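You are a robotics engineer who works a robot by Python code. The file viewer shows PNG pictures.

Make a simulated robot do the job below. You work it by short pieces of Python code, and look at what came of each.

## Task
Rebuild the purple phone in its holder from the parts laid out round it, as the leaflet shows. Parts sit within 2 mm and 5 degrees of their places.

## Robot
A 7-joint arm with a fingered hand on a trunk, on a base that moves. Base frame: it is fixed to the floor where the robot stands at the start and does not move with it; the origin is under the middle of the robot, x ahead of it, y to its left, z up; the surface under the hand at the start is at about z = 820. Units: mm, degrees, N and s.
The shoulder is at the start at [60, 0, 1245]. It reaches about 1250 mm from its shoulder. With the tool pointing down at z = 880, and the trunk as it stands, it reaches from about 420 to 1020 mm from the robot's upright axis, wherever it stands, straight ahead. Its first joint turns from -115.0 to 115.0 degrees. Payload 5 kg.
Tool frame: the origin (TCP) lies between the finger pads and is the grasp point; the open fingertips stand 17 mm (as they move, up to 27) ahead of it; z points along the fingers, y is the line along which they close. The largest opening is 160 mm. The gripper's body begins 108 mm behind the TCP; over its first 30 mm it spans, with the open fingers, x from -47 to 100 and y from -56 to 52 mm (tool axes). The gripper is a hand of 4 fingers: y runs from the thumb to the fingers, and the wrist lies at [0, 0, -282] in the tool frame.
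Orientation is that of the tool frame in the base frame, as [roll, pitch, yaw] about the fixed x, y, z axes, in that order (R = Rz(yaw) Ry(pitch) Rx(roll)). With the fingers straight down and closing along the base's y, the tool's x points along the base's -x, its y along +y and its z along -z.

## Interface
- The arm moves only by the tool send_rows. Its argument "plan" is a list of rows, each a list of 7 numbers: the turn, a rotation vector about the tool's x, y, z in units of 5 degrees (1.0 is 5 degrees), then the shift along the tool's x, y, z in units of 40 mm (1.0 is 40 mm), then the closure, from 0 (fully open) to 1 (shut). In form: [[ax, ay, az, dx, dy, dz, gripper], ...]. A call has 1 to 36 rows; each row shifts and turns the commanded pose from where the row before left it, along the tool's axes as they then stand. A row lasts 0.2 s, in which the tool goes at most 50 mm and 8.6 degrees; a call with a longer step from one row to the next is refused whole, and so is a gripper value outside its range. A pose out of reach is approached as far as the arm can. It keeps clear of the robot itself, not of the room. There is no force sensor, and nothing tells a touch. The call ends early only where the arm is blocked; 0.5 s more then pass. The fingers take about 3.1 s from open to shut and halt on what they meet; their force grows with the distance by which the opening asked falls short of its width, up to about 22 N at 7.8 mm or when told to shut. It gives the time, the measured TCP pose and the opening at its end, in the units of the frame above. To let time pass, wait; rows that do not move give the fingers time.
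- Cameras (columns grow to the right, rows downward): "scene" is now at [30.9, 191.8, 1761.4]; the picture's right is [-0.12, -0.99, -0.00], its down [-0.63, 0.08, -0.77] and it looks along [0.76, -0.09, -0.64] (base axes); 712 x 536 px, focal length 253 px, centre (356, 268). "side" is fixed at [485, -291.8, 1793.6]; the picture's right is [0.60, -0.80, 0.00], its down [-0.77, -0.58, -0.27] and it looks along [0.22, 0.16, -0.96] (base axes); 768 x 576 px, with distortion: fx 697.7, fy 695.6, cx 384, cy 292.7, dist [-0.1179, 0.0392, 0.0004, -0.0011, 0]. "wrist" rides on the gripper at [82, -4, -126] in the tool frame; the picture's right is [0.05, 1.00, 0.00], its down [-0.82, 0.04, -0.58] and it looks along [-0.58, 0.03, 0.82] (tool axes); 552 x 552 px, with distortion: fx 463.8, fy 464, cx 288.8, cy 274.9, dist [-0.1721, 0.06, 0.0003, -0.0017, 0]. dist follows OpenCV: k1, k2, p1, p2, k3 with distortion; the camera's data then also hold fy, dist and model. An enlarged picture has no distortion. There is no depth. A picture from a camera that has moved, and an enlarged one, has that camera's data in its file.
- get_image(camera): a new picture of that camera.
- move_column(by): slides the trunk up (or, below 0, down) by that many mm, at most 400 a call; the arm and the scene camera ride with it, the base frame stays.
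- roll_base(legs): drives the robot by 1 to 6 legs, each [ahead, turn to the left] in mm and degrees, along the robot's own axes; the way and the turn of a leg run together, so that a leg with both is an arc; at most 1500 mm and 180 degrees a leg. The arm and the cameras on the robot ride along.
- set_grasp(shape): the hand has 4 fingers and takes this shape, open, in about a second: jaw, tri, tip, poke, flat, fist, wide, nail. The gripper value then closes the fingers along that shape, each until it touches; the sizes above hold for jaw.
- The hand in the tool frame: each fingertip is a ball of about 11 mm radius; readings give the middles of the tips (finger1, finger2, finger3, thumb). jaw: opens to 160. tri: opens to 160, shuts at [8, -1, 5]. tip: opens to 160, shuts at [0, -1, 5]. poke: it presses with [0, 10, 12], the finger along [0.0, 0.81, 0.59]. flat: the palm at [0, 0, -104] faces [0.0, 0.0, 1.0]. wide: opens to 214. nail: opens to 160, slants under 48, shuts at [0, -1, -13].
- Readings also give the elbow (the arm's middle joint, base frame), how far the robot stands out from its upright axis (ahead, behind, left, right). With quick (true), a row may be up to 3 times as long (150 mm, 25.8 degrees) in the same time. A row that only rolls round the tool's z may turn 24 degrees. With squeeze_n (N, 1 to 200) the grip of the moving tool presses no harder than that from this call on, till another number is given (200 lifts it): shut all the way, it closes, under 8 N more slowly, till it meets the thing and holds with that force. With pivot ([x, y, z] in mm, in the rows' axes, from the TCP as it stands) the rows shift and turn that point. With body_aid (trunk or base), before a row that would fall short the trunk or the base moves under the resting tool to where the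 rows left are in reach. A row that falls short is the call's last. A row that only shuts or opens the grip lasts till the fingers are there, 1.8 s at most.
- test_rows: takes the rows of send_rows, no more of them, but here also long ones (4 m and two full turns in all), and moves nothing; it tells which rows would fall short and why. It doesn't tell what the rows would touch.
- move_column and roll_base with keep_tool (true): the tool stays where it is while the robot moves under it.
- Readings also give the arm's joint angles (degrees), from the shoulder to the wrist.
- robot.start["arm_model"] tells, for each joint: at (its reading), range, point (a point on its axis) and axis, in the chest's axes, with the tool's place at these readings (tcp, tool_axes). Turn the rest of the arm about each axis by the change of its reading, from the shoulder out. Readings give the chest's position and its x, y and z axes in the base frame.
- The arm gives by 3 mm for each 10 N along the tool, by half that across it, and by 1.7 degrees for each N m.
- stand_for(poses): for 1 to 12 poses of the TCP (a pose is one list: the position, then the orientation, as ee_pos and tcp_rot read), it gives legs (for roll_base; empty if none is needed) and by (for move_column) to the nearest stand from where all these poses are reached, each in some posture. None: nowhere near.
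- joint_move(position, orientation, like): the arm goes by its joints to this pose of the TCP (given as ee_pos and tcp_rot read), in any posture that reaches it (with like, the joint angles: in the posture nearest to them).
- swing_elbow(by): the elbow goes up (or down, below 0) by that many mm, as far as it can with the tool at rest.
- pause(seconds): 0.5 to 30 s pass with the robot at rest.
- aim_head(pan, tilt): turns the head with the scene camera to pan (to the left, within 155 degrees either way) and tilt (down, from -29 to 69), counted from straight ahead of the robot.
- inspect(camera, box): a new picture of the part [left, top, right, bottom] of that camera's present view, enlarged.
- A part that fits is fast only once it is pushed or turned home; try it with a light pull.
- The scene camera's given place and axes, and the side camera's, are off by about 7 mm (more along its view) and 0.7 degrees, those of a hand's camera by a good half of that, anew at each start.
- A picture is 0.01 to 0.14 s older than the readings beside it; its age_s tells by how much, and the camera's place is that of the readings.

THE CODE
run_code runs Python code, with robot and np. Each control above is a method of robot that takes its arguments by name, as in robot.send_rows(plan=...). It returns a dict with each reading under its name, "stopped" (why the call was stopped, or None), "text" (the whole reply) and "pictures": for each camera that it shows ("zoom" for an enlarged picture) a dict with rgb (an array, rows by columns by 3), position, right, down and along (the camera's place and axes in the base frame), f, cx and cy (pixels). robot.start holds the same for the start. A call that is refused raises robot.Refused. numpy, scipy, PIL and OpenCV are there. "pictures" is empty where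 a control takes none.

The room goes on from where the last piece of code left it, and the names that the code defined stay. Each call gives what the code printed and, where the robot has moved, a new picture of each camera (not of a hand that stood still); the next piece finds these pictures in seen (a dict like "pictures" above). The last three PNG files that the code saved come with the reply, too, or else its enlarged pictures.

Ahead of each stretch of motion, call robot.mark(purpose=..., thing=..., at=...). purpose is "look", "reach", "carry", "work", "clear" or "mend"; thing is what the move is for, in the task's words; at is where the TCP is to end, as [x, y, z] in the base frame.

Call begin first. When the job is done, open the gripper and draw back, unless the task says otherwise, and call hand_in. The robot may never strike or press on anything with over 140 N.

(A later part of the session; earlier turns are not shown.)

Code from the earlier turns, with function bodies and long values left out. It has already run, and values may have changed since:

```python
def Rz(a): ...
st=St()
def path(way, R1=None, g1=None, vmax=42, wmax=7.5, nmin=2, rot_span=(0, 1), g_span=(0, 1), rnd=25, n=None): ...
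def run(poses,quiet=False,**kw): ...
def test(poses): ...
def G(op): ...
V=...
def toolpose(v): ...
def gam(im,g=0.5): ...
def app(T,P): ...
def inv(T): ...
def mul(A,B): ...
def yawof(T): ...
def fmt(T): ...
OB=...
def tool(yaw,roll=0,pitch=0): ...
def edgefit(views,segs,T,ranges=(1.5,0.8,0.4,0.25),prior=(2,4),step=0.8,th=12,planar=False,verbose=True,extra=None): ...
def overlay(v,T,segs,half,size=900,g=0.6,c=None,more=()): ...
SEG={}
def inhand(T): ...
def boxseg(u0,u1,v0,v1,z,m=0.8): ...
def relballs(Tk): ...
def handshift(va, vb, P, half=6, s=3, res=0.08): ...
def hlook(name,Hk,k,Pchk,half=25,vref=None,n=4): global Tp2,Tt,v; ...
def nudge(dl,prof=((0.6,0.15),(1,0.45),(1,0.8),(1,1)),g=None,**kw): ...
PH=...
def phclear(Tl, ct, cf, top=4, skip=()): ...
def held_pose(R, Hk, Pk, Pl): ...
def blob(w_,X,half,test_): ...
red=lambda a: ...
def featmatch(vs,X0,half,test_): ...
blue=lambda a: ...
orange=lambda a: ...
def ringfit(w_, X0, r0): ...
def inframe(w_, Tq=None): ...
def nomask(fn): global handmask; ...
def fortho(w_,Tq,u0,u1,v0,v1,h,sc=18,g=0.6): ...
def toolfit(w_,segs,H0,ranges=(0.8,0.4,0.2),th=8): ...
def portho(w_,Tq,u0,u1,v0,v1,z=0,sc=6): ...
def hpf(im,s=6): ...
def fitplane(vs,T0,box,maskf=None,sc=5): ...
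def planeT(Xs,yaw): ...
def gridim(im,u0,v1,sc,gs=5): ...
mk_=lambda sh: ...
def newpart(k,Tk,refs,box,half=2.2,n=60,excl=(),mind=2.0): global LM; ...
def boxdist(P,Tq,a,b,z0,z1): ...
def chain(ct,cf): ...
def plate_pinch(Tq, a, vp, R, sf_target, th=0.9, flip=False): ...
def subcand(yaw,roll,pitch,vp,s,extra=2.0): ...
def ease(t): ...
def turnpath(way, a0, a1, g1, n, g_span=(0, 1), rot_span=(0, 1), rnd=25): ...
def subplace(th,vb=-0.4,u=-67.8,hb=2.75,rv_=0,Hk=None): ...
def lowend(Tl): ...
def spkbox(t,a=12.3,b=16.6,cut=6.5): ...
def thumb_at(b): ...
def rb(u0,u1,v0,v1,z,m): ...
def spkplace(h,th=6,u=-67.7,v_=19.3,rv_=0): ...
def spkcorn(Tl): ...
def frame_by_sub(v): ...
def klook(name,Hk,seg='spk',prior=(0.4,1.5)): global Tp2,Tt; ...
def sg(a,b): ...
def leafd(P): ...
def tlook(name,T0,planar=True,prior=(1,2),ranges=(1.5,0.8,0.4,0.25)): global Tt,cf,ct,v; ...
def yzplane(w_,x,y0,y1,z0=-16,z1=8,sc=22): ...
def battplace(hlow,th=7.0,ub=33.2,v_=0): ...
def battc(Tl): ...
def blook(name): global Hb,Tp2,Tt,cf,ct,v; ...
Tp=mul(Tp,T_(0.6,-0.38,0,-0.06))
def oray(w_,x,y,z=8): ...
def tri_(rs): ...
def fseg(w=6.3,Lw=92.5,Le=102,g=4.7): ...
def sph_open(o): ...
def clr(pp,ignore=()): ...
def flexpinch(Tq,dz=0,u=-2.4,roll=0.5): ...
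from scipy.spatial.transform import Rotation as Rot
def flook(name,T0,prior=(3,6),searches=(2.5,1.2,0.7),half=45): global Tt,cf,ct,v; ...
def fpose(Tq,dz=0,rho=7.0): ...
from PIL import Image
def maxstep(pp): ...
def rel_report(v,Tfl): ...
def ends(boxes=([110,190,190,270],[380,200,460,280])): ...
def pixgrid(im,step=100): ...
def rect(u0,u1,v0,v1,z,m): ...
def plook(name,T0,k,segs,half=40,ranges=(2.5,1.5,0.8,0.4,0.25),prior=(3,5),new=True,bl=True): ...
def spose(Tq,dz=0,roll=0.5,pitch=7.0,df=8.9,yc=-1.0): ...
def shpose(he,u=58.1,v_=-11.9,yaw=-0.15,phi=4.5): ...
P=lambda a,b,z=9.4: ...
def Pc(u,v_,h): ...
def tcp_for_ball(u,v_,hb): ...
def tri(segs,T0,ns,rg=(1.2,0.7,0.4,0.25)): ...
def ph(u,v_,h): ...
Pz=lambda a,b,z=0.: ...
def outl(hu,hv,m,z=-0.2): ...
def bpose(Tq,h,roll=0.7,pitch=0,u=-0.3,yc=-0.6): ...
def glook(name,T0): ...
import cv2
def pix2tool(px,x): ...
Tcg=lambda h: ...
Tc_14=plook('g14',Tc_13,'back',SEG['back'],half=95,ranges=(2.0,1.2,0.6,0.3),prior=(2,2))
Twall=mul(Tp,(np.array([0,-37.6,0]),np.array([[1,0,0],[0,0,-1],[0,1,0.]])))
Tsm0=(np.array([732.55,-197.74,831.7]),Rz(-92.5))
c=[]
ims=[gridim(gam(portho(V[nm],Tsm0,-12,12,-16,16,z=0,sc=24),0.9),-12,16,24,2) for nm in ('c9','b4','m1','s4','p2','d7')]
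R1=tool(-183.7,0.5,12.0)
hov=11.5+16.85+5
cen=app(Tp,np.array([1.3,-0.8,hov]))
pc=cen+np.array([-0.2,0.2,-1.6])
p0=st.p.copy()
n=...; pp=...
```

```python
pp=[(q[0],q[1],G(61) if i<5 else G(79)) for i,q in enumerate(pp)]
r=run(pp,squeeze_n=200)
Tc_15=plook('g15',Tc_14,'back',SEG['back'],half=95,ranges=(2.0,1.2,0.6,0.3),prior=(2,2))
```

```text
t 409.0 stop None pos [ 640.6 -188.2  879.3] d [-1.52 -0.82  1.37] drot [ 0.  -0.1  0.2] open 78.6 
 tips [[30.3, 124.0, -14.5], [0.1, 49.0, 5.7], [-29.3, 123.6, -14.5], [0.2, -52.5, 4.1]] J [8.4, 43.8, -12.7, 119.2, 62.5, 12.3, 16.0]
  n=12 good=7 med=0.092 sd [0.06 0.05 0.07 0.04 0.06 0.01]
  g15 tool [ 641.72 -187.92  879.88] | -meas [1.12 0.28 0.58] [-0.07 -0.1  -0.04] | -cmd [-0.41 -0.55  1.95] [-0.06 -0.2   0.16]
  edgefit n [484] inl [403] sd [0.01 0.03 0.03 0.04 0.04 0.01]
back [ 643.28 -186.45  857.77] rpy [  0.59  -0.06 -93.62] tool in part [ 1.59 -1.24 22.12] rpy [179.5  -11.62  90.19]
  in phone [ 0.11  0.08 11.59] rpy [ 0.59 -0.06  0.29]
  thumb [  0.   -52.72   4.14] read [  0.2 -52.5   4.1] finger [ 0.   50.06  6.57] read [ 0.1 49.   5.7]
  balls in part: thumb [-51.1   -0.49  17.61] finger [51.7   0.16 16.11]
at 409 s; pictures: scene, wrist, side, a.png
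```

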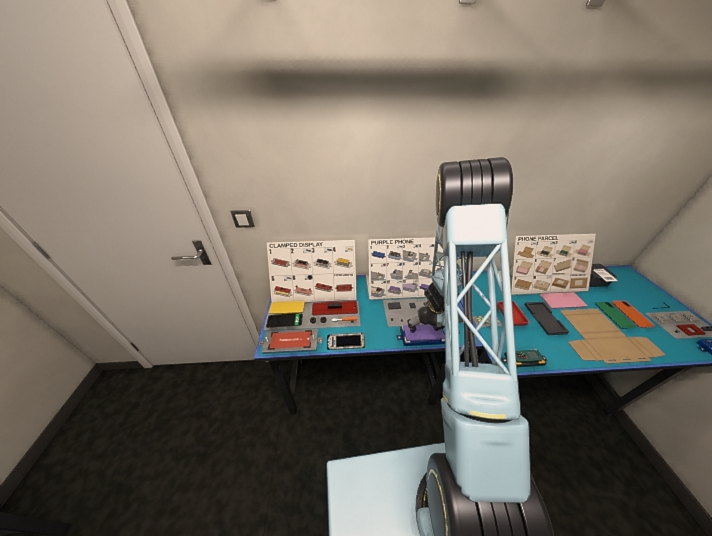

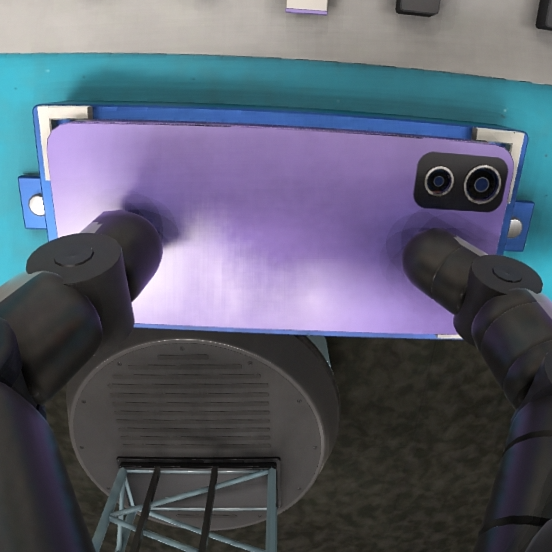

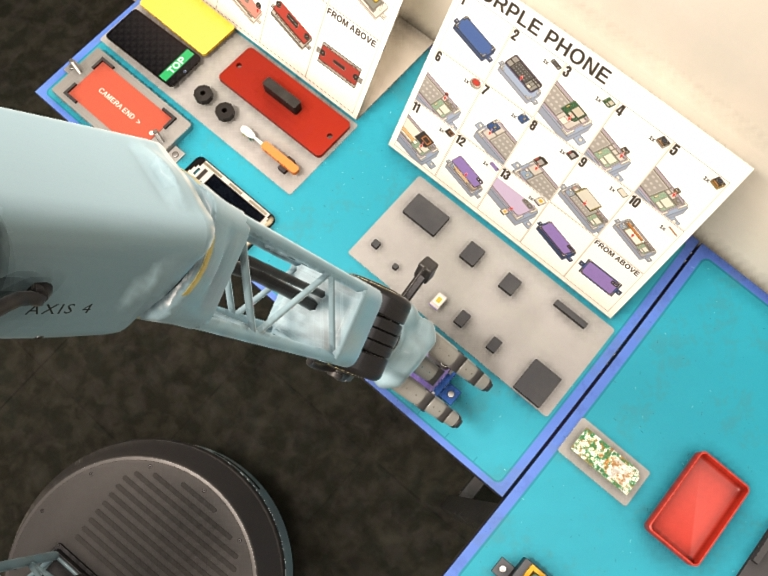

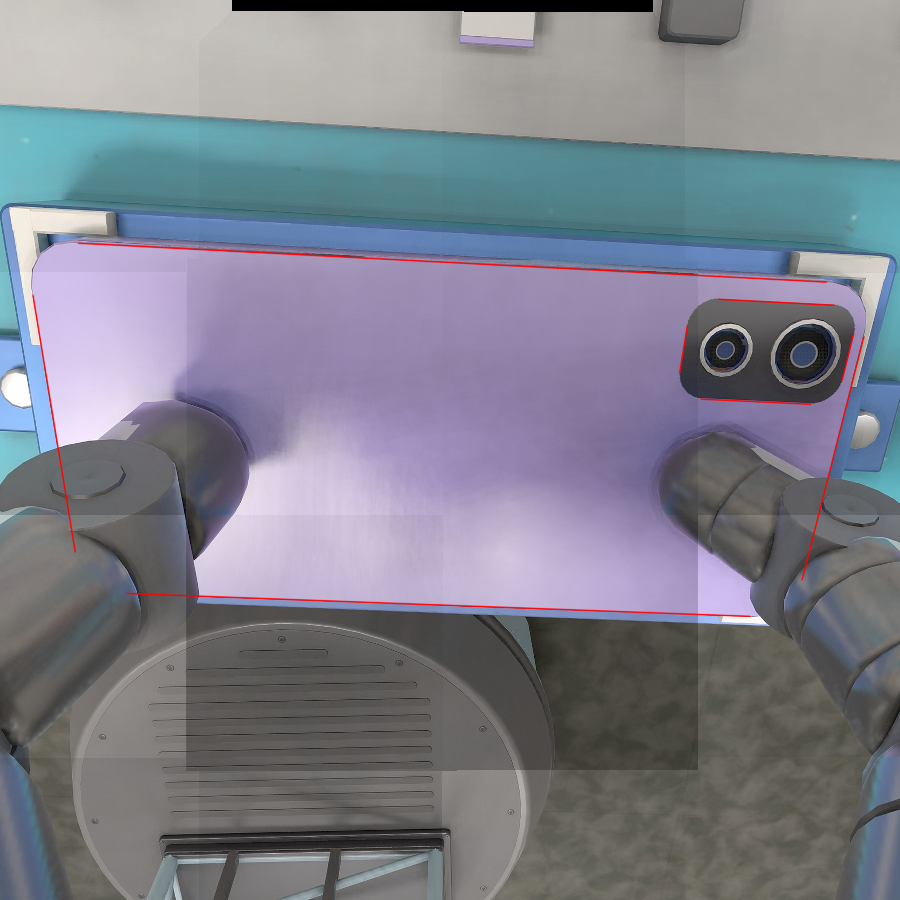

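```python
import inspect as _i
print(st.p, st.g, G(79))
print(fmt(Tc_15)); print(fmt(toolpose(V['g15'])))
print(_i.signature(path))
```

```text
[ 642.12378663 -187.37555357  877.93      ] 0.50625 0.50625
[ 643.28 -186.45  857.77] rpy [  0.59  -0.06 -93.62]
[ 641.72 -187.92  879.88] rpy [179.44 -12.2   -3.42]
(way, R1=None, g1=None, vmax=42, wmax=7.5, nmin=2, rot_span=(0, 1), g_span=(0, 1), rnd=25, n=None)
at 409 s; pictures: none, as the robot has not moved
```

```python
p_h=st.p.copy()
tgt=p_h+[0,0,-12.4]
robot.mark(purpose='work',thing='back cover',at=[float(x) for x in tgt])
pp=path([tgt],n=7)
r=run(pp)
Tc_16=plook('g16',Tc_15,'back',SEG['back'],half=95,ranges=(2,1.2,0.6,0.3),prior=(2,2))
```

```text
t 410.7 stop None pos [ 642.5 -187.3  875.4] d [0.38 0.08 9.87] drot [ 0.39 -0.22  0.18] open 78.5 
 tips [[30.3, 124.0, -14.5], [-0.2, 49.6, 6.0], [-29.3, 123.6, -14.5], [0.2, -52.5, 4.1]] J [9.7, 44.3, -11.4, 118.9, 63.0, 12.0, 15.0]
  n=11 good=7 med=0.110 sd [0.06 0.06 0.07 0.04 0.06 0.01]
  g16 tool [ 642.15 -187.77  875.03] | -meas [-0.35 -0.47 -0.37] [ 0.03 -0.07 -0.01] | -cmd [ 0.03 -0.39  9.5 ] [ 0.42 -0.3   0.17]
  edgefit n [484] inl [397] sd [0.01 0.03 0.03 0.04 0.04 0.01]
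back [ 643.18 -186.57  856.5 ] rpy [  0.58  -0.03 -93.7 ] tool in part [ 1.27 -0.76 18.55] rpy [179.97 -11.69  90.17]
  in phone [ 0.24 -0.02 10.32] rpy [ 0.58 -0.03  0.21]
  thumb [  0.   -52.57   3.79] read [  0.2 -52.5   4.1] finger [ 0.   50.32  7.35] read [-0.2 49.6  6. ]
  balls in part: thumb [-51.3   -0.15  14.8 ] finger [51.59  0.88 11.37]
at 411 s; pictures: scene, wrist, side, a.png
```

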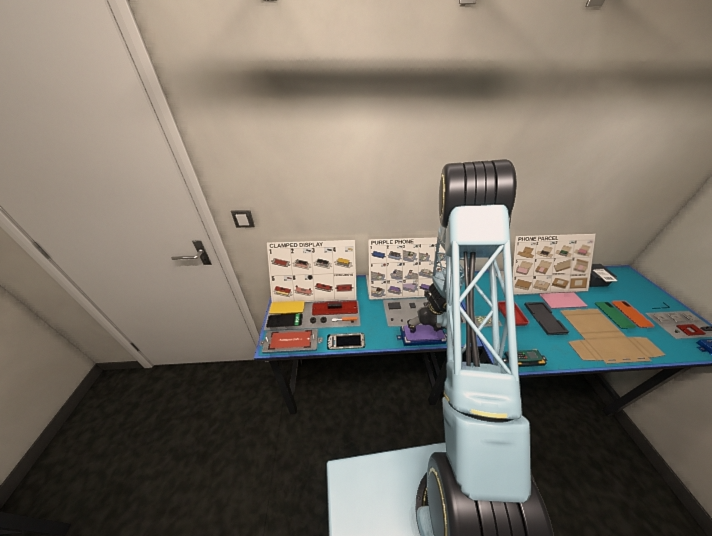

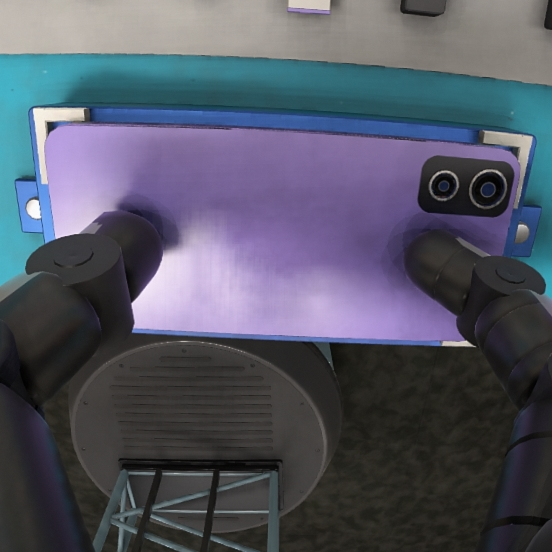

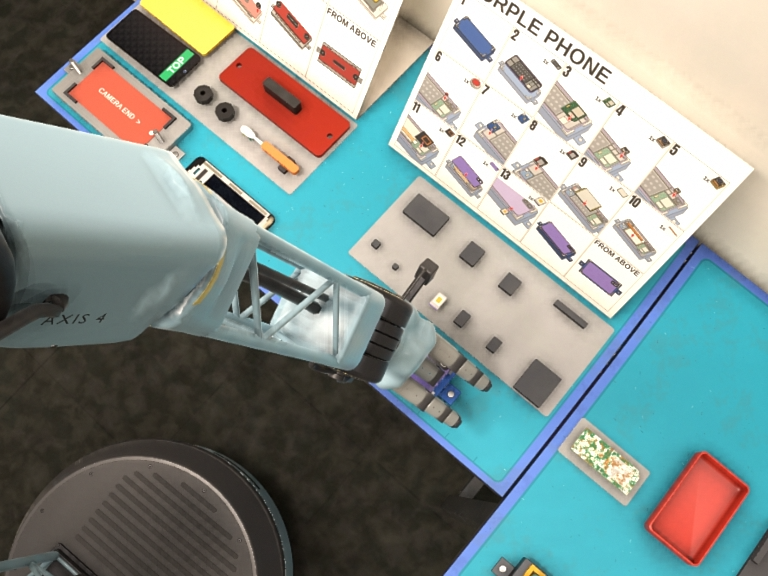

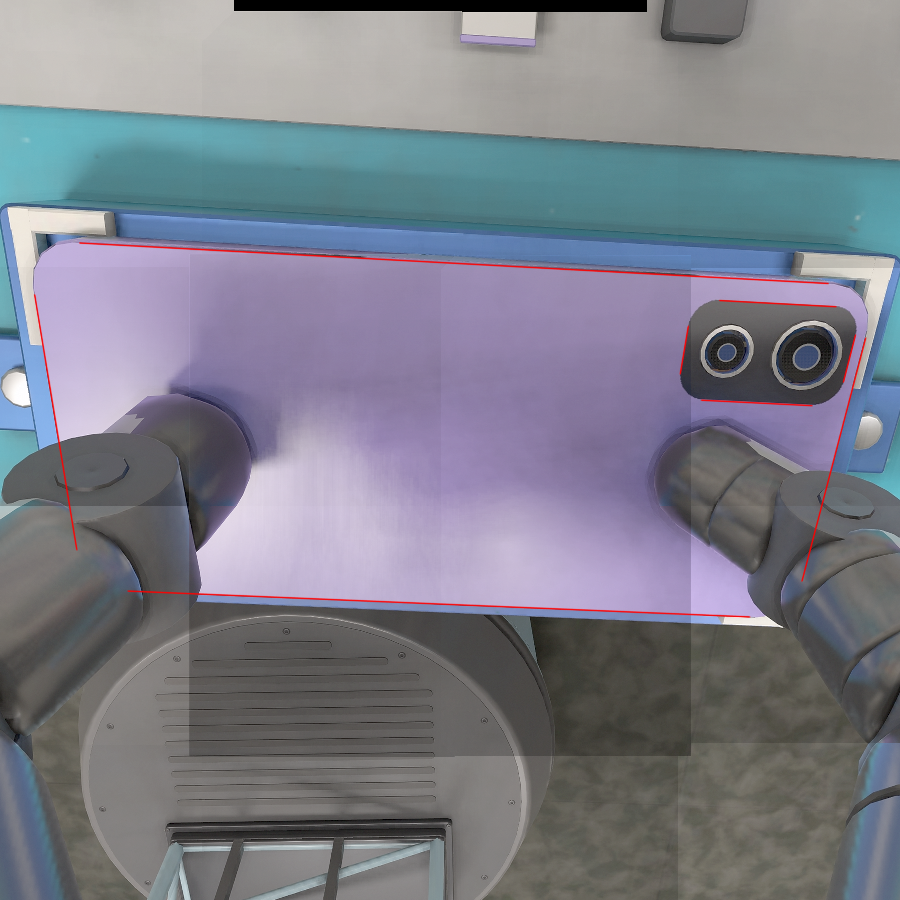

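```python
print(fmt(Tsm0))
Tsm1=mul(Tsm0,(np.array([0.4,-0.15,0]),Rz(-1.2)))
ims=[]
for nm in ['c9','b4','d7','p2','s4','m1']:
    v=V[nm]
    im=portho(v,Tsm1,-14,14,-18,18,z=0,sc=10)
    ims.append(gridim(gam(im,1.0),-14,18,10,5))
    print(nm,app(inv(Tsm1),v.C).round(0))
Image.fromarray(np.hstack(ims)).save('a.png')
```

```text
[ 732.55 -197.74  831.7 ] rpy [  0.    0.  -92.5]
c9 [ 58.  14. 142.]
b4 [ -2. 168. 132.]
d7 [111. -13. 145.]
p2 [ -45. -146.  144.]
s4 [ 59. -52. 141.]
m1 [-58.  79. 135.]
at 411 s; pictures: a.png
```

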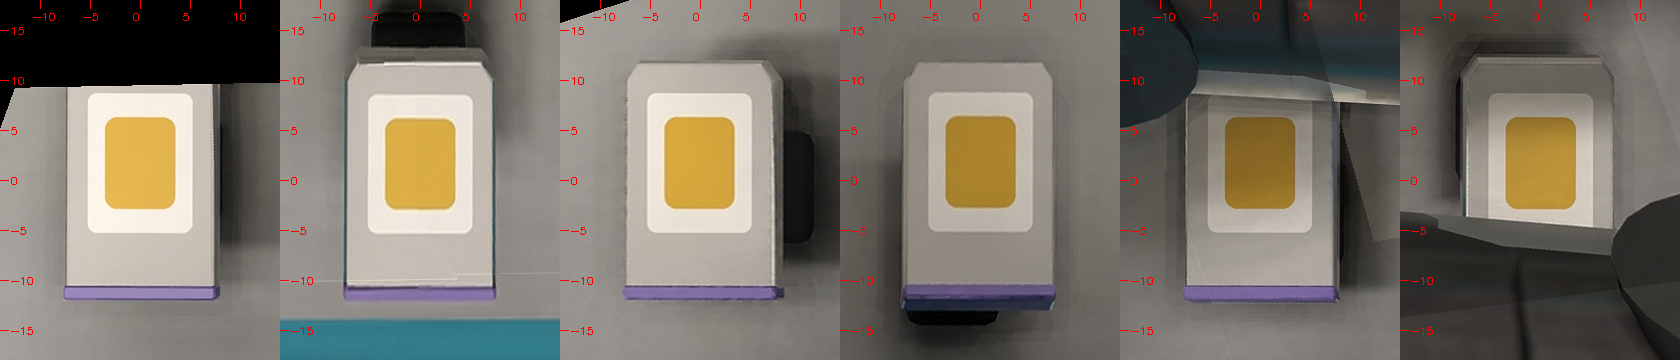

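```python
P3=lambda a,b,z=0:np.array([a,b,z],float)
SEG['sim']=rect(-3.52,3.52,-2.9,6.3,0,1.2)+rect(-5.25,5.25,-5.3,8.7,0,1.2)+[(P3(-7.5,-9.5),P3(-7.5,9.2)),(P3(7.5,-9.5),P3(7.5,9.2)),(P3(-5,11.9),P3(5,11.9)),(P3(-6.5,-10.55),P3(6.5,-10.55))]
vs=[V[n] for n in ['c9','b4','d7','p2','s4','m1']]
Tsm=edgefit(vs,SEG['sim'],Tsm1,ranges=(0.8,0.5,0.3,0.2),step=0.4)
print(fmt(Tsm))
for v in vs:
    T=edgefit([v],SEG['sim'],Tsm,ranges=(0.5,0.3,0.2),step=0.4,planar=True,verbose=False); print(v.name,fmt(mul(inv(Tsm),T)))
ims=[]
for nm in ['c9','d7','p2']:
    v=V[nm]
    im=portho(v,Tsm,-10,10,-15,15,z=0,sc=28)
    im=gridim(gam(im,1.0),-10,15,28,1)
    for a,b in SEG['sim']:
        cv2.line(im,(int((a[0]+10)*28),int((15-a[1])*28)),(int((b[0]+10)*28),int((15-b[1])*28)),(255,0,0),1)
    ims.append(im)
Image.fromarray(np.hstack(ims)).save('a.png')
```

```text
edgefit n [273, 301, 301, 284, 240, 201] inl [227, 253, 239, 226, 196, 169] sd [0.01 0.   0.01 0.1  0.06 0.06]
[ 732.38 -198.17  831.78] rpy [  0.04  -0.32 -93.73]
c9 [ 0.   -0.01 -0.  ] rpy [-0.   -0.   -0.14]
b4 [-0.01 -0.    0.  ] rpy [0.  0.  0.2]
d7 [-0.01  0.    0.  ] rpy [0.   0.   0.23]
p2 [-0.04  0.02  0.  ] rpy [-0.  -0.  -0.6]
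s4 [ 0. -0. -0.] rpy [-0.   -0.   -0.21]
m1 [ 0.01  0.01 -0.  ] rpy [-0.   -0.   -0.13]
at 411 s; pictures: a.png
```

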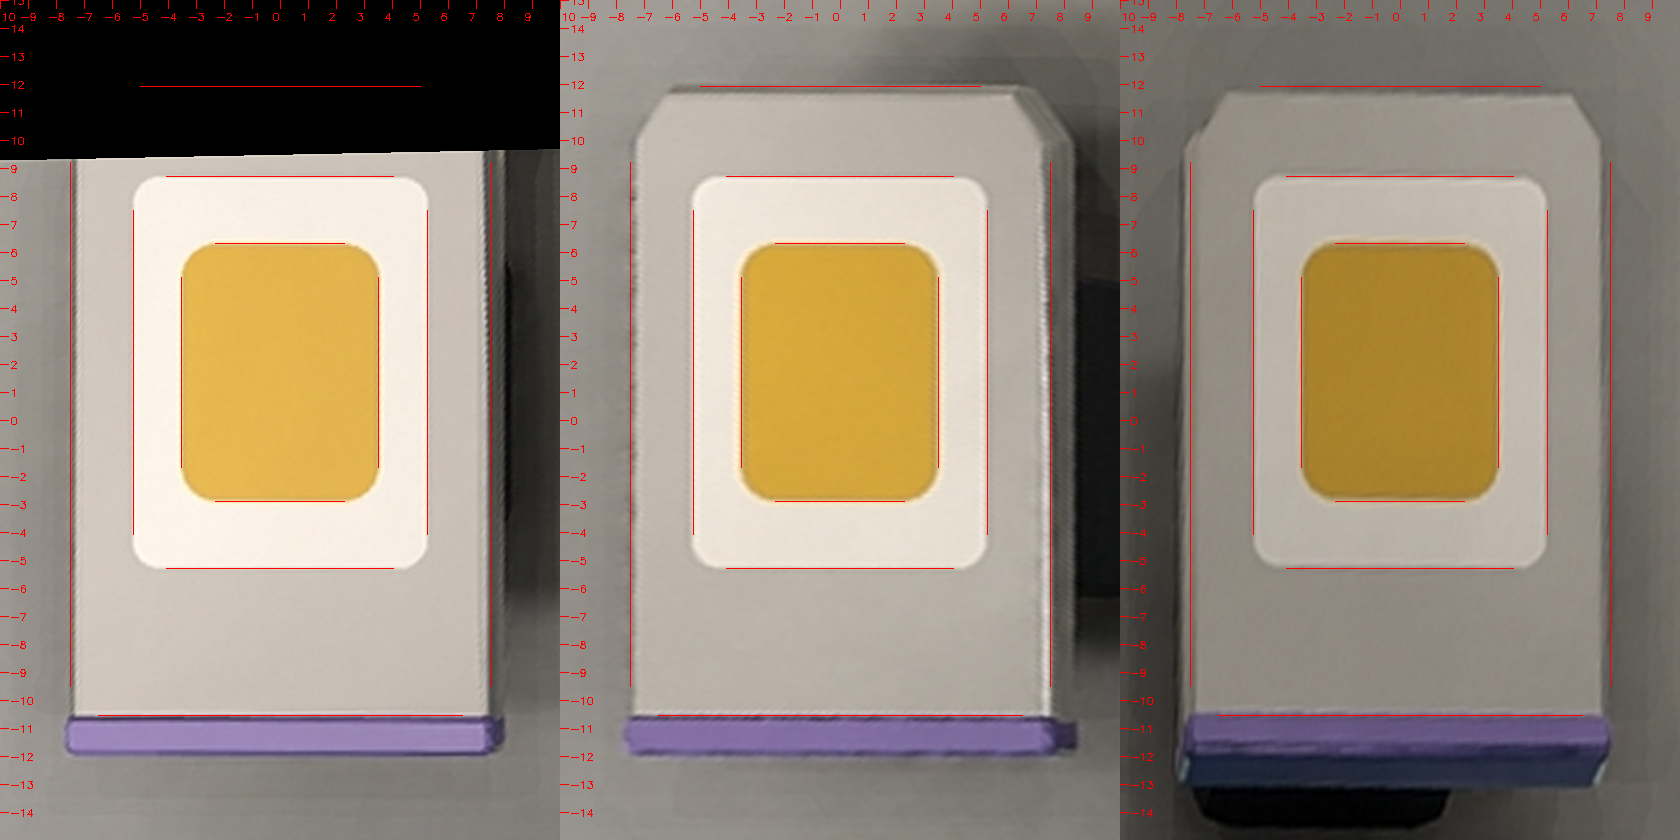

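```python
SEG['sim']=rect(-3.52,3.52,-2.9,6.3,0,1.2)+rect(-5.25,5.25,-5.3,8.7,0,1.2)+[(P3(-6.5,-10.55,-0.05),P3(6.5,-10.55,-0.05))]
Tsm=edgefit(vs,SEG['sim'],Tsm,ranges=(0.5,0.3,0.2),step=0.4)
print(fmt(Tsm))
print(list(V.keys()))
print(PH)
for nm,v in V.items():
    try:
        c=app(inv(Tp),v.C); 
        ok=v.sample(app(Tp,np.array([[54,-30,4.]]))[None])[1]
        if ok.all() and np.linalg.norm(c-[54,-30,4])<230: print(nm,(c-[54,-30,4]).round(0),end='; ')
    except Exception as e: pass
```

```text
edgefit n [184, 184, 184, 184, 162, 130] inl [184, 184, 184, 184, 162, 130] sd [0.01 0.01 0.01 0.13 0.07 0.08]
[ 732.38 -198.17  831.79] rpy [ -0.13  -0.05 -93.84]
['side', 'sc0', 'w0', 'w1', 'w2', 'w3', 'w4', 'w5', 'w6', 'w7', 'w8', 'w9', 'w10', 'w11', 'n1', 'n2', 'n3', 'n4', 'n5', 'n6', 'n7', 'n8', 'n9', 'n10', 'n11', 'b1', 'b2', 'b3', 'b4', 'b5', 'b6', 'b7', 'b8', 'b9', 'b10', 'b11', 'b12', 'b13', 'b14', 'b15', 'b16', 'b17', 'b18', 'b19', 'b20', 'b21', 'b22', 'b23', 'b24', 'b25', 'b26', 'b27', 'b28', 'b29', 'b30', 'b31', 'b32', 'b33', 'b34', 'b35', 'b36', 'b37', 'b38', 'b39', 'b40', 'b41', 'b42', 'b43', 'b44', 'b45', 'b46', 'b47', 'b48', 'b49', 'b50', 'c1', 'c2', 'c3', 'c4', 'c5', 'c6', 'c7', 'c8', 'c9', 'c10', 'd1', 'd2', 'd3', 'd4', 'd5', 'd6', 'd7', 'd8', 'd9', 'm1', 'd10', 'd11', 'd12', 'm2', 'm3', 'm4', 'm5', 'm6', 'm7', 'm8', 'sub_r0', 'sub_r1', 'sub_r2', 's1', 's2', 's3', 's4', 's5', 's6', 's7', 's8', 'k1', 'k2', 'k3', 'k4', 'k5', 'k6', 'k7', 'k8', 'k9', 'k10', 'k11', 'k12', 'k13', 't1', 'ph1', 't2', 't3', 't4', 't5', 't6', 't7', 't8', 't9', 't10', 't11', 't12', 't13', 't14', 'fx0', 'f1', 'flex_r0', 'f2', 'f3', 'f4', 'f5', 'f6', 'f7', 'f8', 'f9', 'f10', 'f11', 'f12', 'f13', 'f14', 'f15', 'f16', 'f17', 'f18', 'f19', 'f20', 'h1', 'h2', 'h3', 'h4', 'h5', 'h6', 'h7',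 'h8', 'h9', 'h10', 'p1', 'p2', 'p3', 'g1', 'g2', 'g3', 'g4', 'g5', 'g6', 'g7', 'g8', 'g9', 'g10', 'g11', 'g12', 'g13', 'g14', 'g15', 'g16']
{'rim+v': (-82, 82, 36.47, 37.85, 9.4), 'rim-v': (-82, 82, -37.85, -36.47, 9.4), 'rim+u': (80.45, 81.8, -38, 38, 9.4), 'rim-u': (-81.8, -80.45, -38, 38, 9.4), 'floor': (-81, 81, -37, 37, 2.6), 'xrib': (33.9, 36, -36.5, 36.5, 6.9), 'lrib': (36, 80.5, 13.5, 15.3, 6.2), 'board': (36.5, 80, -36, 13, 6.0), 'can': (52.5, 76.5, -16.5, 9.6, 7.0), 'can2': (54.5, 72.5, -31.5, -19.5, 7.0), 'conn': (39.4, 43.2, -22.7, -9.8, 7.0), 'cam1': (62.8, 78.4, 15.8, 31.4, 7.5), 'lens1': ('c', 70.6, 23.6, 5.4, 10.6), 'ribs': (36, 62, 15, 37, 4.85), 'xrib2': (-55.5, -53.5, -36.5, 36.5, 6.9), 'holder': (-91, 91, -43.2, 43.2, 0), 'brk': (72, 87, 28, 43, 4.7), 'cam2': (48.3, 60.1, 17.9, 29.7, 7.8), 'lens2': ('c', 54.2, 23.8, 3.9, 10.9), 'motor': ('c', 41.2, 23.9, 4.9, 6.1), 'spk': (-79.5, -55.5, 4, 36, 8.1), 'batt': (-49.5, 33.5, -29.5, 29.5, 7.0), 'usb': (-79, -71.5, -10, -1, 6.5), 'srib': (-80, -55, 1, 2.6, 6.0), 'flex': (-66.3, 43.8, -22.7, -9.3, 8.0)}
w8 [-136.   30.  149.]; n9 [-134.   30.  140.]; n10 [-133.   29.  135.]; n11 [-133.   29.  132.]; b29 [ -5. 100. 130.]; b46 [ -9.  95. 131.]; b47 [ -8.  95. 128.]; b48 [ -8.  95. 126.]; b49 [ -8.  96. 138.]; b50 [ -9.  97. 125.]; c5 [  8. 134. 132.]; c6 [ 10. 134. 127.]; c7 [  9. 135. 127.]; c8 [  9. 135. 125.]; c9 [  9. 134. 124.]; c10 [  9. 135. 125.]; d5 [ 62. 107. 133.]; d6 [ 62. 108. 127.]; d7 [ 62. 108. 127.]; d8 [ 63. 108. 125.]; d9 [ 62. 107. 143.]; d10 [ 67. 100. 126.]; d11 [ 65. 104. 126.]; d12 [ 65. 103. 124.]; m5 [ 61.  91. 127.]; m6 [ 61.  91. 124.]; m7 [ 60.  91. 124.]; m8 [ 60.  91. 138.]; t10 [ 35.  32. 126.]; t11 [ 35.  34. 120.]; t12 [ 34.  31. 118.]; t13 [ 35.  33. 117.]; t14 [ 35.  33. 120.];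 f18 [-65.  95. 151.]; f19 [-69.  94. 141.]; f20 [-67.  94. 161.]; h6 [ 16. -48. 140.]; h7 [ 17. -48. 135.]; h8 [ 18. -48. 134.]; h9 [  7. -58. 126.]; h10 [  7. -58. 151.]; p1 [-92. -28. 133.]; p3 [-75. -24. 158.]; g10 [-107.   30.  156.]; g11 [-109.   28.  152.]; g12 [-109.   28.  150.]; g13 [-110.   28.  149.]; g14 [-109.   28.  159.]; g15 [-56.  83. 165.]; g16 [-56.  83. 160.];
at 411 s; pictures: none, as the robot has not moved
```

```python
ims=[]
for nm,z in [('w8',3),('b29',4),('c9',4),('h10',4)]:
    v=V[nm]
    im=portho(v,Tp,38,72,-48,-8,z=z,sc=13)
    ims.append(gridim(gam(im,0.7),38,-8,13,5))
Image.fromarray(np.hstack(ims)).save('a.png')
```

```text
at 411 s; pictures: a.png
```

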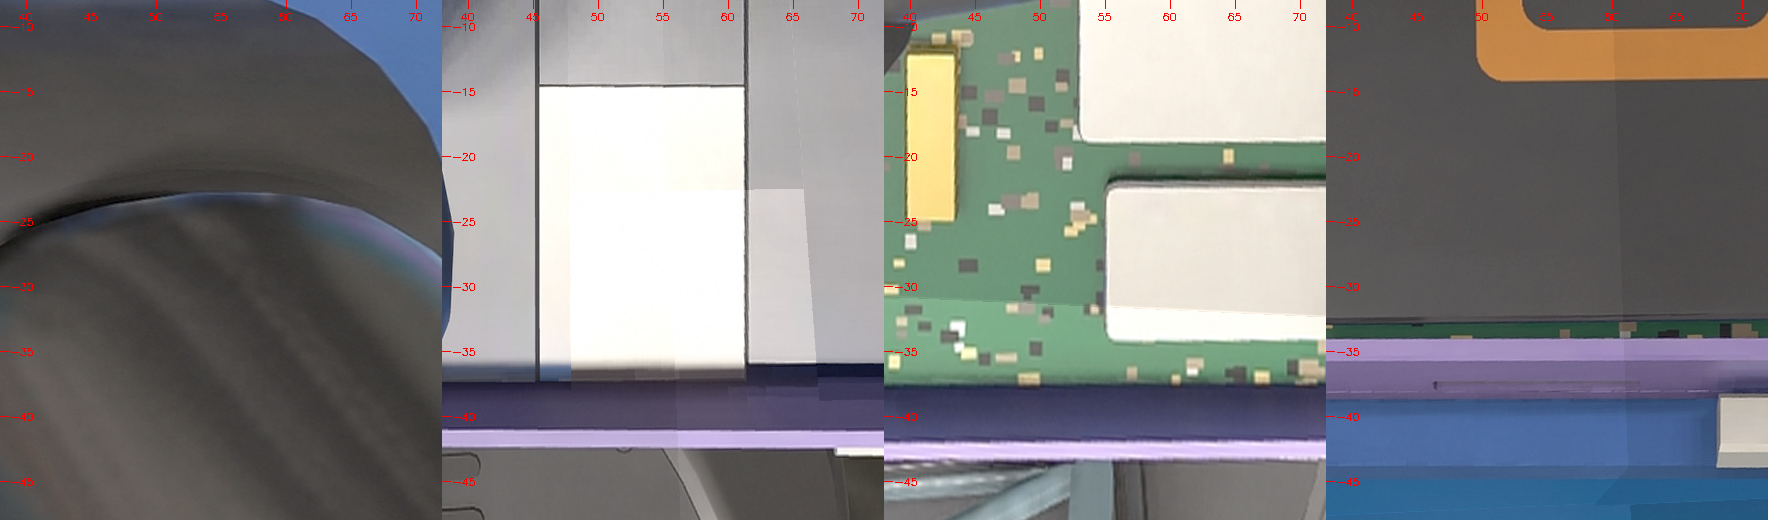

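```python
for nm in ['c1','c2','c3','c4','c5','c9','d1','d2','d3','d4','d5','m2','m3','m4','m5','k3','k4','k5','k6','f5','f6','f7','f8','f12','f14','f16','h2','h3','h4','h5']:
    v=V[nm]; tp=np.array(v.info['tips']); p,R=toolpose(v)
    W=tp@R.T+p
    print(nm,tp[0],tp[1],tp[2],tp[3],'z',W[:,2].round(1), Rot.from_matrix(R).as_euler('xyz',degrees=True).round(0))
print({k:(np.round(o[0][0],0),o[1:]) for k,o in OB.items()})
```

```text
c1 [ 30.2 125.2 -15.1] [  0.6  16.5 -11.7] [-30.1 124.2 -14.8] [  0.2 -17.9 -14.3] z [863.9 853.4 863.6 853.7] [176.   0.  11.]
c2 [ 30.2 125.2 -15.1] [  0.6  16.5 -11.7] [-30.1 124.2 -14.8] [  0.2 -17.9 -14.3] z [850.1 839.5 849.8 839.8] [176.   0.  11.]
c3 [ 30.1 111.   -3.6] [  0.4  11.6 -10.8] [-29.5 107.9  -1.4] [ -0.1 -15.2 -12.8] z [839.1 839.  836.6 839.1] [176.  -0.  11.]
c4 [ 30.1 105.3  -1.1] [  0.4  11.6 -10.8] [-30.5 104.9  -0.6] [ -0.1 -15.2 -12.8] z [851.  854.4 850.4 854.5] [176.  -0.  11.]
c5 [ 30.1 105.3  -1.1] [  0.4  11.6 -10.8] [-30.5 104.9  -0.6] [ -0.1 -15.2 -12.8] z [870.7 874.  870.  874.1] [176.  -0.  -5.]
c9 [ 30.1 105.3  -1.1] [  0.1  11.8 -11.6] [-30.5 104.9  -0.6] [  0.6 -15.3 -13.9] z [861.5 865.5 860.6 866. ] [176.  -0.  -5.]
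d1 [ 30.  125.1 -14.8] [  0.3  15.3 -11.1] [-31.1 124.5 -14.9] [  0.7 -16.7 -13.7] z [876.4 857.3 876.3 855.4] [172.  -0.  -0.]
d2 [ 30.1 123.1 -13. ] [  0.4  12.8 -10.7] [-30.3 119.9 -11.5] [ -0.6 -15.3 -13.7] z [857.1 839.5 855.  838.5] [172.  -0.  -0.]
d3 [ 30.1 108.5  -2.5] [ -0.7   9.3 -10.8] [-30.  109.2  -2.4] [ -0.1 -12.7 -14. ] z [845.  839.3 844.8 839.4] [172.  -0.  -0.]
d4 [ 30.1 108.5  -2.5] [ -0.7   9.3 -10.8] [-29.4 108.6  -2.3] [ -0.1 -12.7 -14. ] z [863.9 858.5 863.7 858.6] [172.  -0.  -0.]
d5 [ 30.1 108.5  -2.5] [ -0.7   9.3 -10.8] [-29.4 108.6  -2.3] [ -0.1 -12.7 -14. ] z [870.3 873.7 870.  875.8] [177.  -0. -58.]
m2 [ 30.6 124.3 -15.4] [  0.   14.3 -11.4] [-30.  125.2 -15. ] [  0.2 -17.5 -13.1] z [854.  842.3 853.8 841.7] [176.   0.   4.]
m3 [ 31.1 108.5  -3.4] [ -0.5  11.1 -10.5] [-30.  112.2  -3.8] [  0.4 -13.7 -13.7] z [839.9 840.2 840.7 841.7] [176.   0.   4.]
m4 [ 29.8 105.3  -1. ] [ -0.5  11.1 -10.5] [-30.  104.9  -0.4] [  0.4 -13.7 -13.7] z [860.  862.9 859.5 864.4] [176.   0.   4.]
m5 [ 29.8 105.3  -1. ] [ -0.5  11.1 -10.5] [-30.  104.9  -0.4] [  0.4 -13.7 -13.7] z [854.  866.7 853.2 870.8] [-178.   -0.  -65.]
k3 [ 30.6 123.6 -15.1] [  0.4  20.5 -10.9] [-29.7 121.6 -12.7] [ -0.4 -22.6 -13.9] z [853.1 846.  850.8 847.7] [178.   0. 178.]
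k4 [ 30.6 123.6 -15.1] [  0.4  20.5 -10.9] [-29.7 121.6 -12.7] [  0.4 -24.4 -14. ] z [857.  849.6 854.6 851.3] [178.   0. 179.]
k5 [ 30.6 123.6 -15.1] [  0.4  20.5 -10.9] [-29.7 121.6 -12.7] [  0.4 -24.4 -14. ] z [849.7 842.5 847.3 844.2] [178.   0. 179.]
k6 [ 30.2 113.3  -4.6] [ -0.4  17.5 -11.6] [-30.3 111.7  -3.8] [  0.  -21.7 -14.2] z [839.8 844.  839.1 845.4] [178.   0. 179.]
f5 [ 30.  124.5 -15.8] [ -0.6  15.1 -12.1] [-30.3 121.6 -13. ] [  0.8 -17.  -14.2] z [867.3 848.  870.8 844.3] [170.   6. -64.]
f6 [ 30.  124.5 -15.8] [  0.3  17.4 -11.9] [-30.3 121.6 -13. ] [  0.4 -18.  -13.2] z [865.1 845.8 861.5 842. ] [172.  -0. -59.]
f7 [ 30.  124.5 -15.8] [  0.3  17.4 -11.9] [-30.3 121.6 -13. ] [  0.4 -18.  -13.2] z [859.9 841.3 856.8 837.7] [172.   0. -60.]
f8 [ 30.  124.5 -15.8] [ -0.1  14.5 -11.8] [-30.4 122.3 -12. ] [  0.  -16.9 -13.4] z [860.7 841.6 856.7 838.9] [172.   0. -60.]
f12 [ 30.1 109.7  -3.3] [  0.   12.9 -12. ] [-30.3 108.   -1.9] [  0.6 -15.5 -13. ] z [845.7 841.  844.1 838.1] [172.   0. -60.]
f14 [ 29.6 113.5  -6.6] [  0.   12.9 -12. ] [-30.3 108.   -1.9] [  0.6 -15.5 -13. ] z [869.7 874.  867.  874.4] [179.   2. -95.]
f16 [ 29.6 113.5  -6.6] [  0.   12.9 -12. ] [-30.3 108.   -1.9] [  0.6 -15.5 -13. ] z [862.  867.1 860.7 867.5] [179.   3. -95.]
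h2 [ 29.4 124.9 -15.1] [ -0.5  30.8 -10.5] [-29.5 119.7 -10.7] [ -0.2 -33.3 -13.4] z [850.2 840.1 838.4 841.8] [179.  -7. 179.]
h3 [ 29.4 124.9 -15.1] [ -1.2  29.1 -10.7] [-29.5 124.9 -14.9] [  0.  -32.7 -14. ] z [848.1 839.1 840.7 841.9] [179.  -7. 179.]
h4 [ 30.1 109.4  -2.4] [ -0.1  26.1 -12.3] [-29.9 111.8  -4.3] [  0.7 -29.7 -13.6] z [836.  841.  830.8 841.5] [179.  -7. 179.]
h5 [ 29.3 107.8  -2.2] [ -0.1  26.1 -12.3] [-30.2 109.   -3.8] [  0.7 -29.7 -13.6] z [845.1 850.9 839.5 851.8] [180.  -7. 179.]
{'holder': (array([ 643., -186.,  846.]), (91, 43.2, 25.9)), 'brk': (array([ 643., -186.,  846.]), (87, 43, 30.6)), 'frame': (array([ 643., -186.,  846.]), (82.4, 38.4, 35.3)), 'shield': (array([ 816., -266.,  831.]), (21.5, 24, 11)), 'flex': (array([ 836., -366.,    0.]), (55, 6.5, 16)), 'sim': (array([ 733., -198.,  832.]), (8, 12.3, 11.7)), 'back': (array([ 721., -377.,  831.]), (82, 38, 11.7)), 'sub': (array([ 732., -240.,    0.]), (7.6, 11.3, 9.9)), 'spk': (array([ 728., -298.,    0.]), (7.7, 10.4, 9.9)), 'st1': (array([750., -75.,   0.]), (6, 6.5, 9.9)), 'st2': (array([ 739., -118.,    0.]), (4.5, 5, 9.9)), 'other': (array([657., 150.,   0.]), (80, 40, 9)), 'stB': (array([ 822., -196.,    0.]), (13, 14.6, 9.9)), 'st3': (array([ 733., -160.,    0.]), (3.3, 3.3, 9.9)), 'stS': (array([ 728., -298.,    0.]), (7.7, 10.4, 9.9)), 'stBatt': (array([ 830., -108.,    0.]), (27, 19, 9.9))}
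at 411 s; pictures: none, as the robot has not moved
```

```python
Pn=np.array([0,-1,-2.0])
Rg=tool(yawof(Tsm)-90,2.3,12)
pg=app(Tsm,np.array([0,-8.0,-0.9]))-Rg@Pn
print(pg)
hov=pg+[0.2,0.4,7.5-1.8]
robot.mark(purpose='clear',thing='back cover',at=[float(x) for x in st.p+[0,0,20]])
pp=path([st.p+[0,0,24],np.r_[hov[:2]-[12,0],884],hov+[0,0,18],hov],Rg,G(15),n=18,g_span=(0.25,0.8),rot_span=(0.25,0.85),rnd=20)
print(maxstep(pp)); print(clr(pp[5:],ignore=('back','shield','flex')))
for q,_,g in pp: print(q.round(1),round(160*(1-g)))
```

```text
[ 724.73460477 -198.73533466  828.99437351]
(np.float64(11.431729518369355), np.float64(0.24861042052362403))
[(np.float64(6.5), 't', 'sim', 12), (np.float64(7.1), 'f', 'sim', 12), (np.float64(7.9), 'tk', 'st3', 12), (np.float64(10.8), 't', 'st3', 12), (np.float64(11.5), 'f', 'sub', 12), (np.float64(12.8), 'fk', 'sub', 12)]
[ 642.1 -187.4  866.8] 79
[ 642.1 -187.4  870.3] 79
[ 642.1 -187.4  875.7] 79
[ 643.1 -187.5  882.8] 79
[ 649.9 -188.6  887.4] 76
[ 659.4 -190.1  888.1] 69
[ 669.9 -191.7  887.4] 63
[ 680.9 -193.4  886.5] 56
[ 692.1 -195.1  885.6] 50
[ 703.2 -196.8  883.7] 43
[ 712.8 -198.   878.2] 37
[ 718.5 -198.3  869.5] 31
[ 721.8 -198.3  860.3] 24
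[ 724.1 -198.3  852. ] 18
[ 724.9 -198.3  844.9] 15
[ 724.9 -198.3  839.4] 15
[ 724.9 -198.3  835.9] 15
[ 724.9 -198.3  834.7] 15
at 411 s; pictures: none, as the robot has not moved
```

```python
r=run(pp[:4],quiet=True) if False else None
robot.mark(purpose='reach',thing='SIM tray',at=[float(x) for x in pg])
r=run(pp)
Tsm_1=plook('y1',Tsm,'sim',SEG['sim'],half=30,ranges=(1.5,0.8,0.4,0.25),prior=(0.5,1))
Tc_17=plook('y1',Tc_16,'back',SEG['back'],half=95,ranges=(1.5,1.0,0.6,0.3),prior=(2,2),new=False,bl=False)
a=overlay(V['y1'],Tsm_1,SEG['sim'],30); Image.fromarray(np.asarray(a)).save('b.png')
```

```text
t 414.8 stop None pos [ 724.8 -199.   836.3] d [-0.13 -0.66  1.61] drot [ 0.14 -0.12 -0.02] open 14.3 
 tips [[29.2, 120.5, -11.1], [-0.5, 15.5, -11.7], [-29.5, 124.1, -15.6], [0.7, -19.8, -14.6]] J [1.9, 53.6, -19.3, 105.8, 58.6, 17.7, 26.0]
  n=13 good=10 med=0.049 sd [0.09 0.02 0.27 0.19 0.24 0.07]
  y1 tool [ 725.83 -198.66  836.88] | -meas [1.03 0.34 0.58] [ 0.25 -0.03  0.13] | -cmd [ 0.9  -0.33  2.18] [ 0.39 -0.15  0.11]
  edgefit n [90] inl [90] sd [0.11 0.02 0.32 0.76 0.46 0.27]
sim [ 732.17 -198.17  831.26] rpy [ -0.07   0.2  -93.77] tool in part [ 0.89 -6.3   5.61] rpy [177.85 -12.19  90.5 ]
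  in phone [  5.75  89.56 -14.92] rpy [-0.07  0.2   0.14]
  thumb [  0.   -20.93 -14.37] read [  0.7 -19.8 -14.6] finger [  0.    15.64 -12.65] read [ -0.5  15.5 -11.7]
  balls in part: thumb [-20.54  -9.35  18.88] finger [16.07 -8.96 18.53]
  edgefit n [250] inl [195] sd [0.41 0.17 0.37 0.05 0.15 0.06]
back [ 640.82 -187.79  854.25] rpy [ -0.63  -0.21 -93.18] tool in part [  6.07  85.67 -16.46] rpy [178.27 -12.75  89.82]
  in phone [ 1.62 -2.29  8.07] rpy [-0.63 -0.21  0.73]
at 415 s; pictures: scene, wrist, side, a.png, b.png
```

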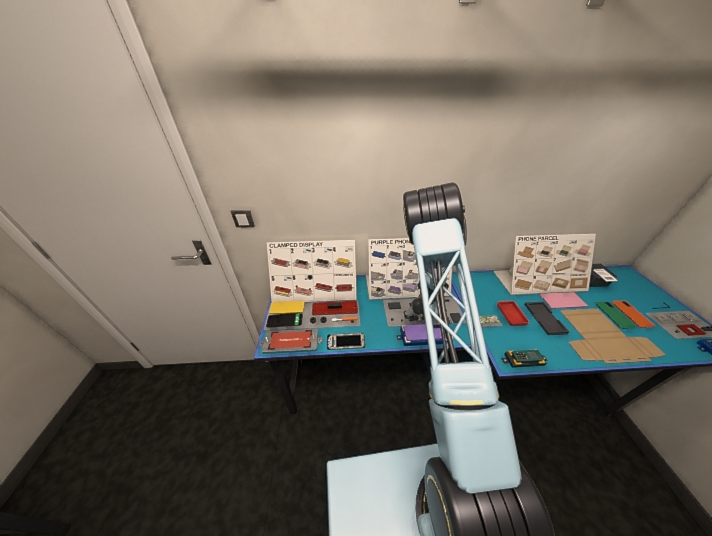

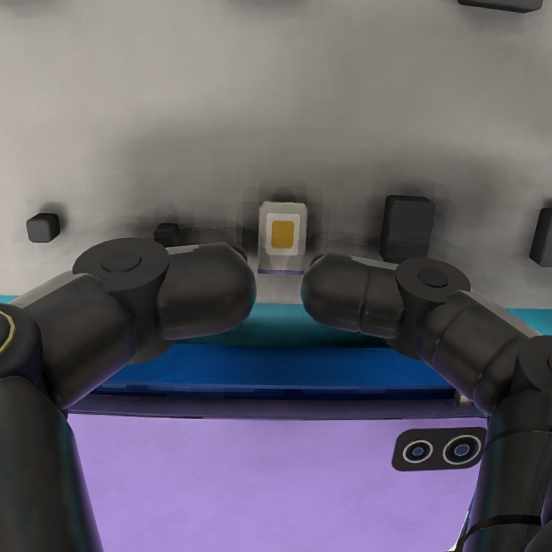

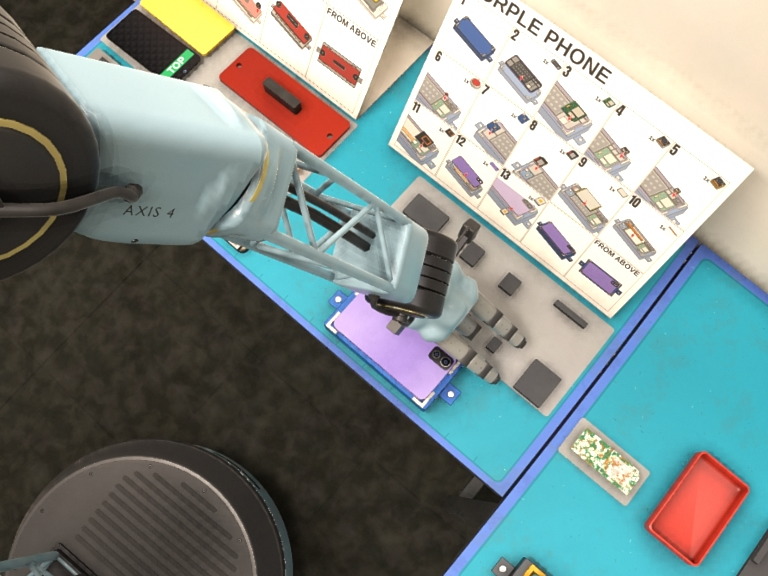

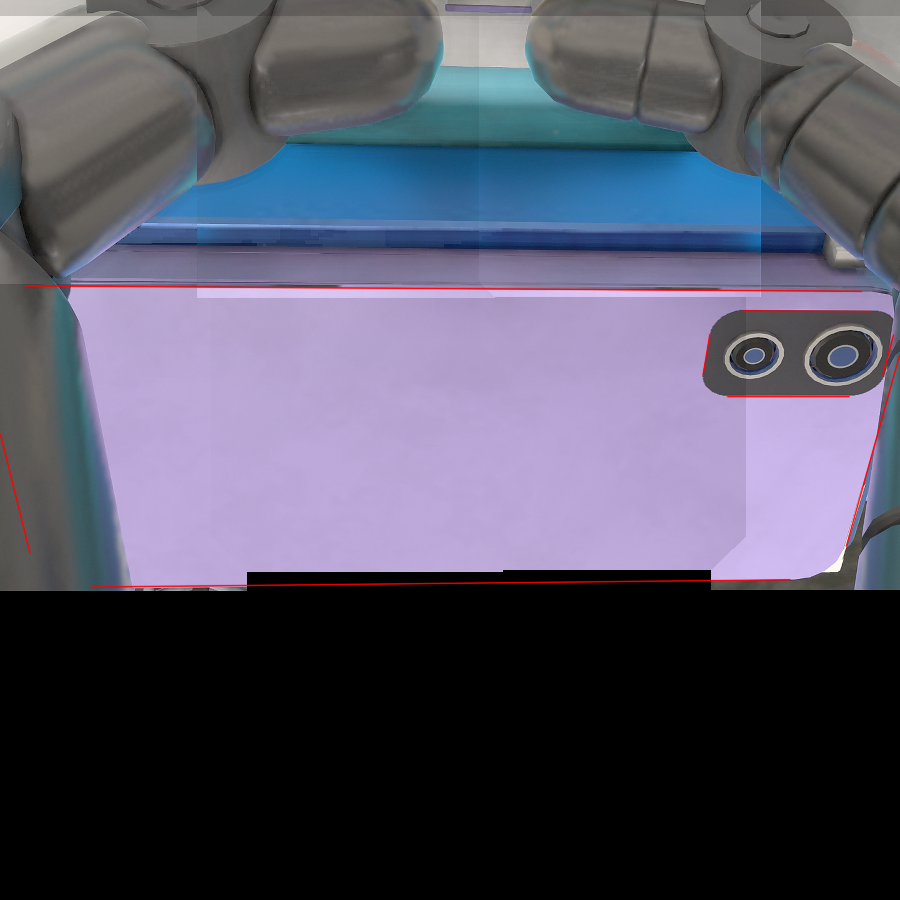

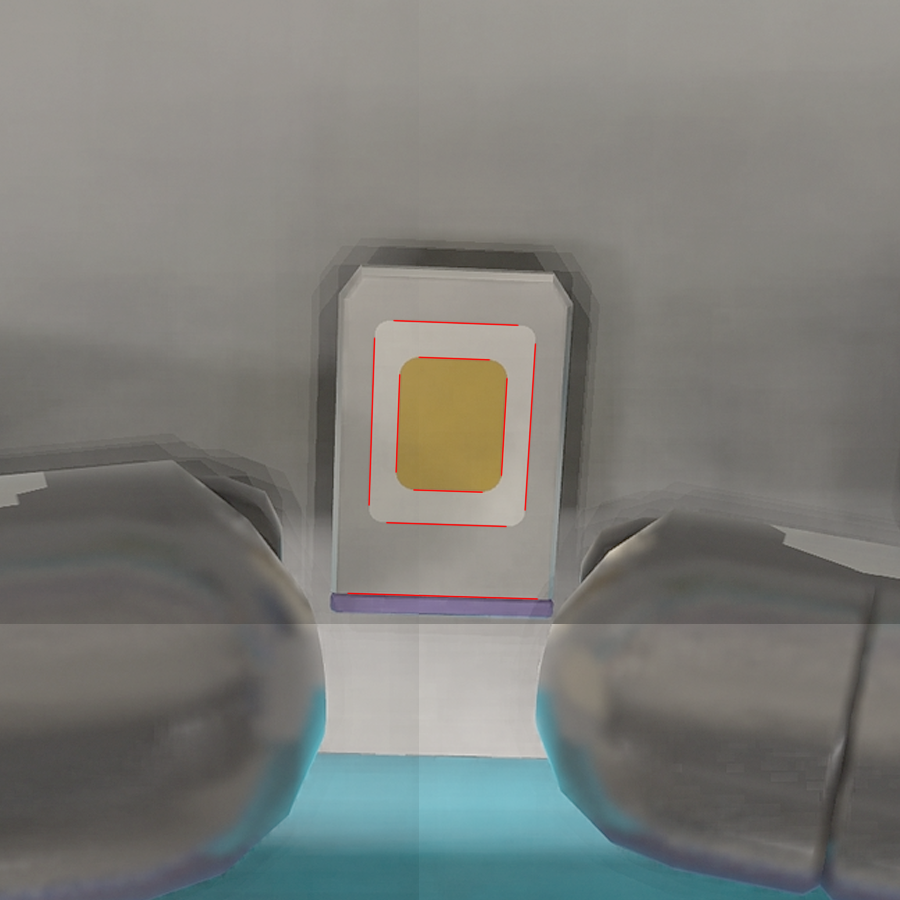

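```python
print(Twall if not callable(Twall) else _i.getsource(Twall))
Tw=mul(Tp,(np.array([0,38.0,0]),np.array([[1,0,0],[0,0,-1],[0,1,0]],float)))
ims=[]
for nm in ['y1','g15','g16']:
    im=portho(V[nm],Tw,-70,80,-3,16,z=0,sc=12); ims.append(gridim(gam(im,0.7),-70,16,12,5))
Image.fromarray(np.vstack(ims)).save('a.png')
```

```text
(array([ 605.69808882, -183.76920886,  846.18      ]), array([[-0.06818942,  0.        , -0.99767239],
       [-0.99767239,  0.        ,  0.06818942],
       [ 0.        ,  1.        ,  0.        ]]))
at 415 s; pictures: a.png
```

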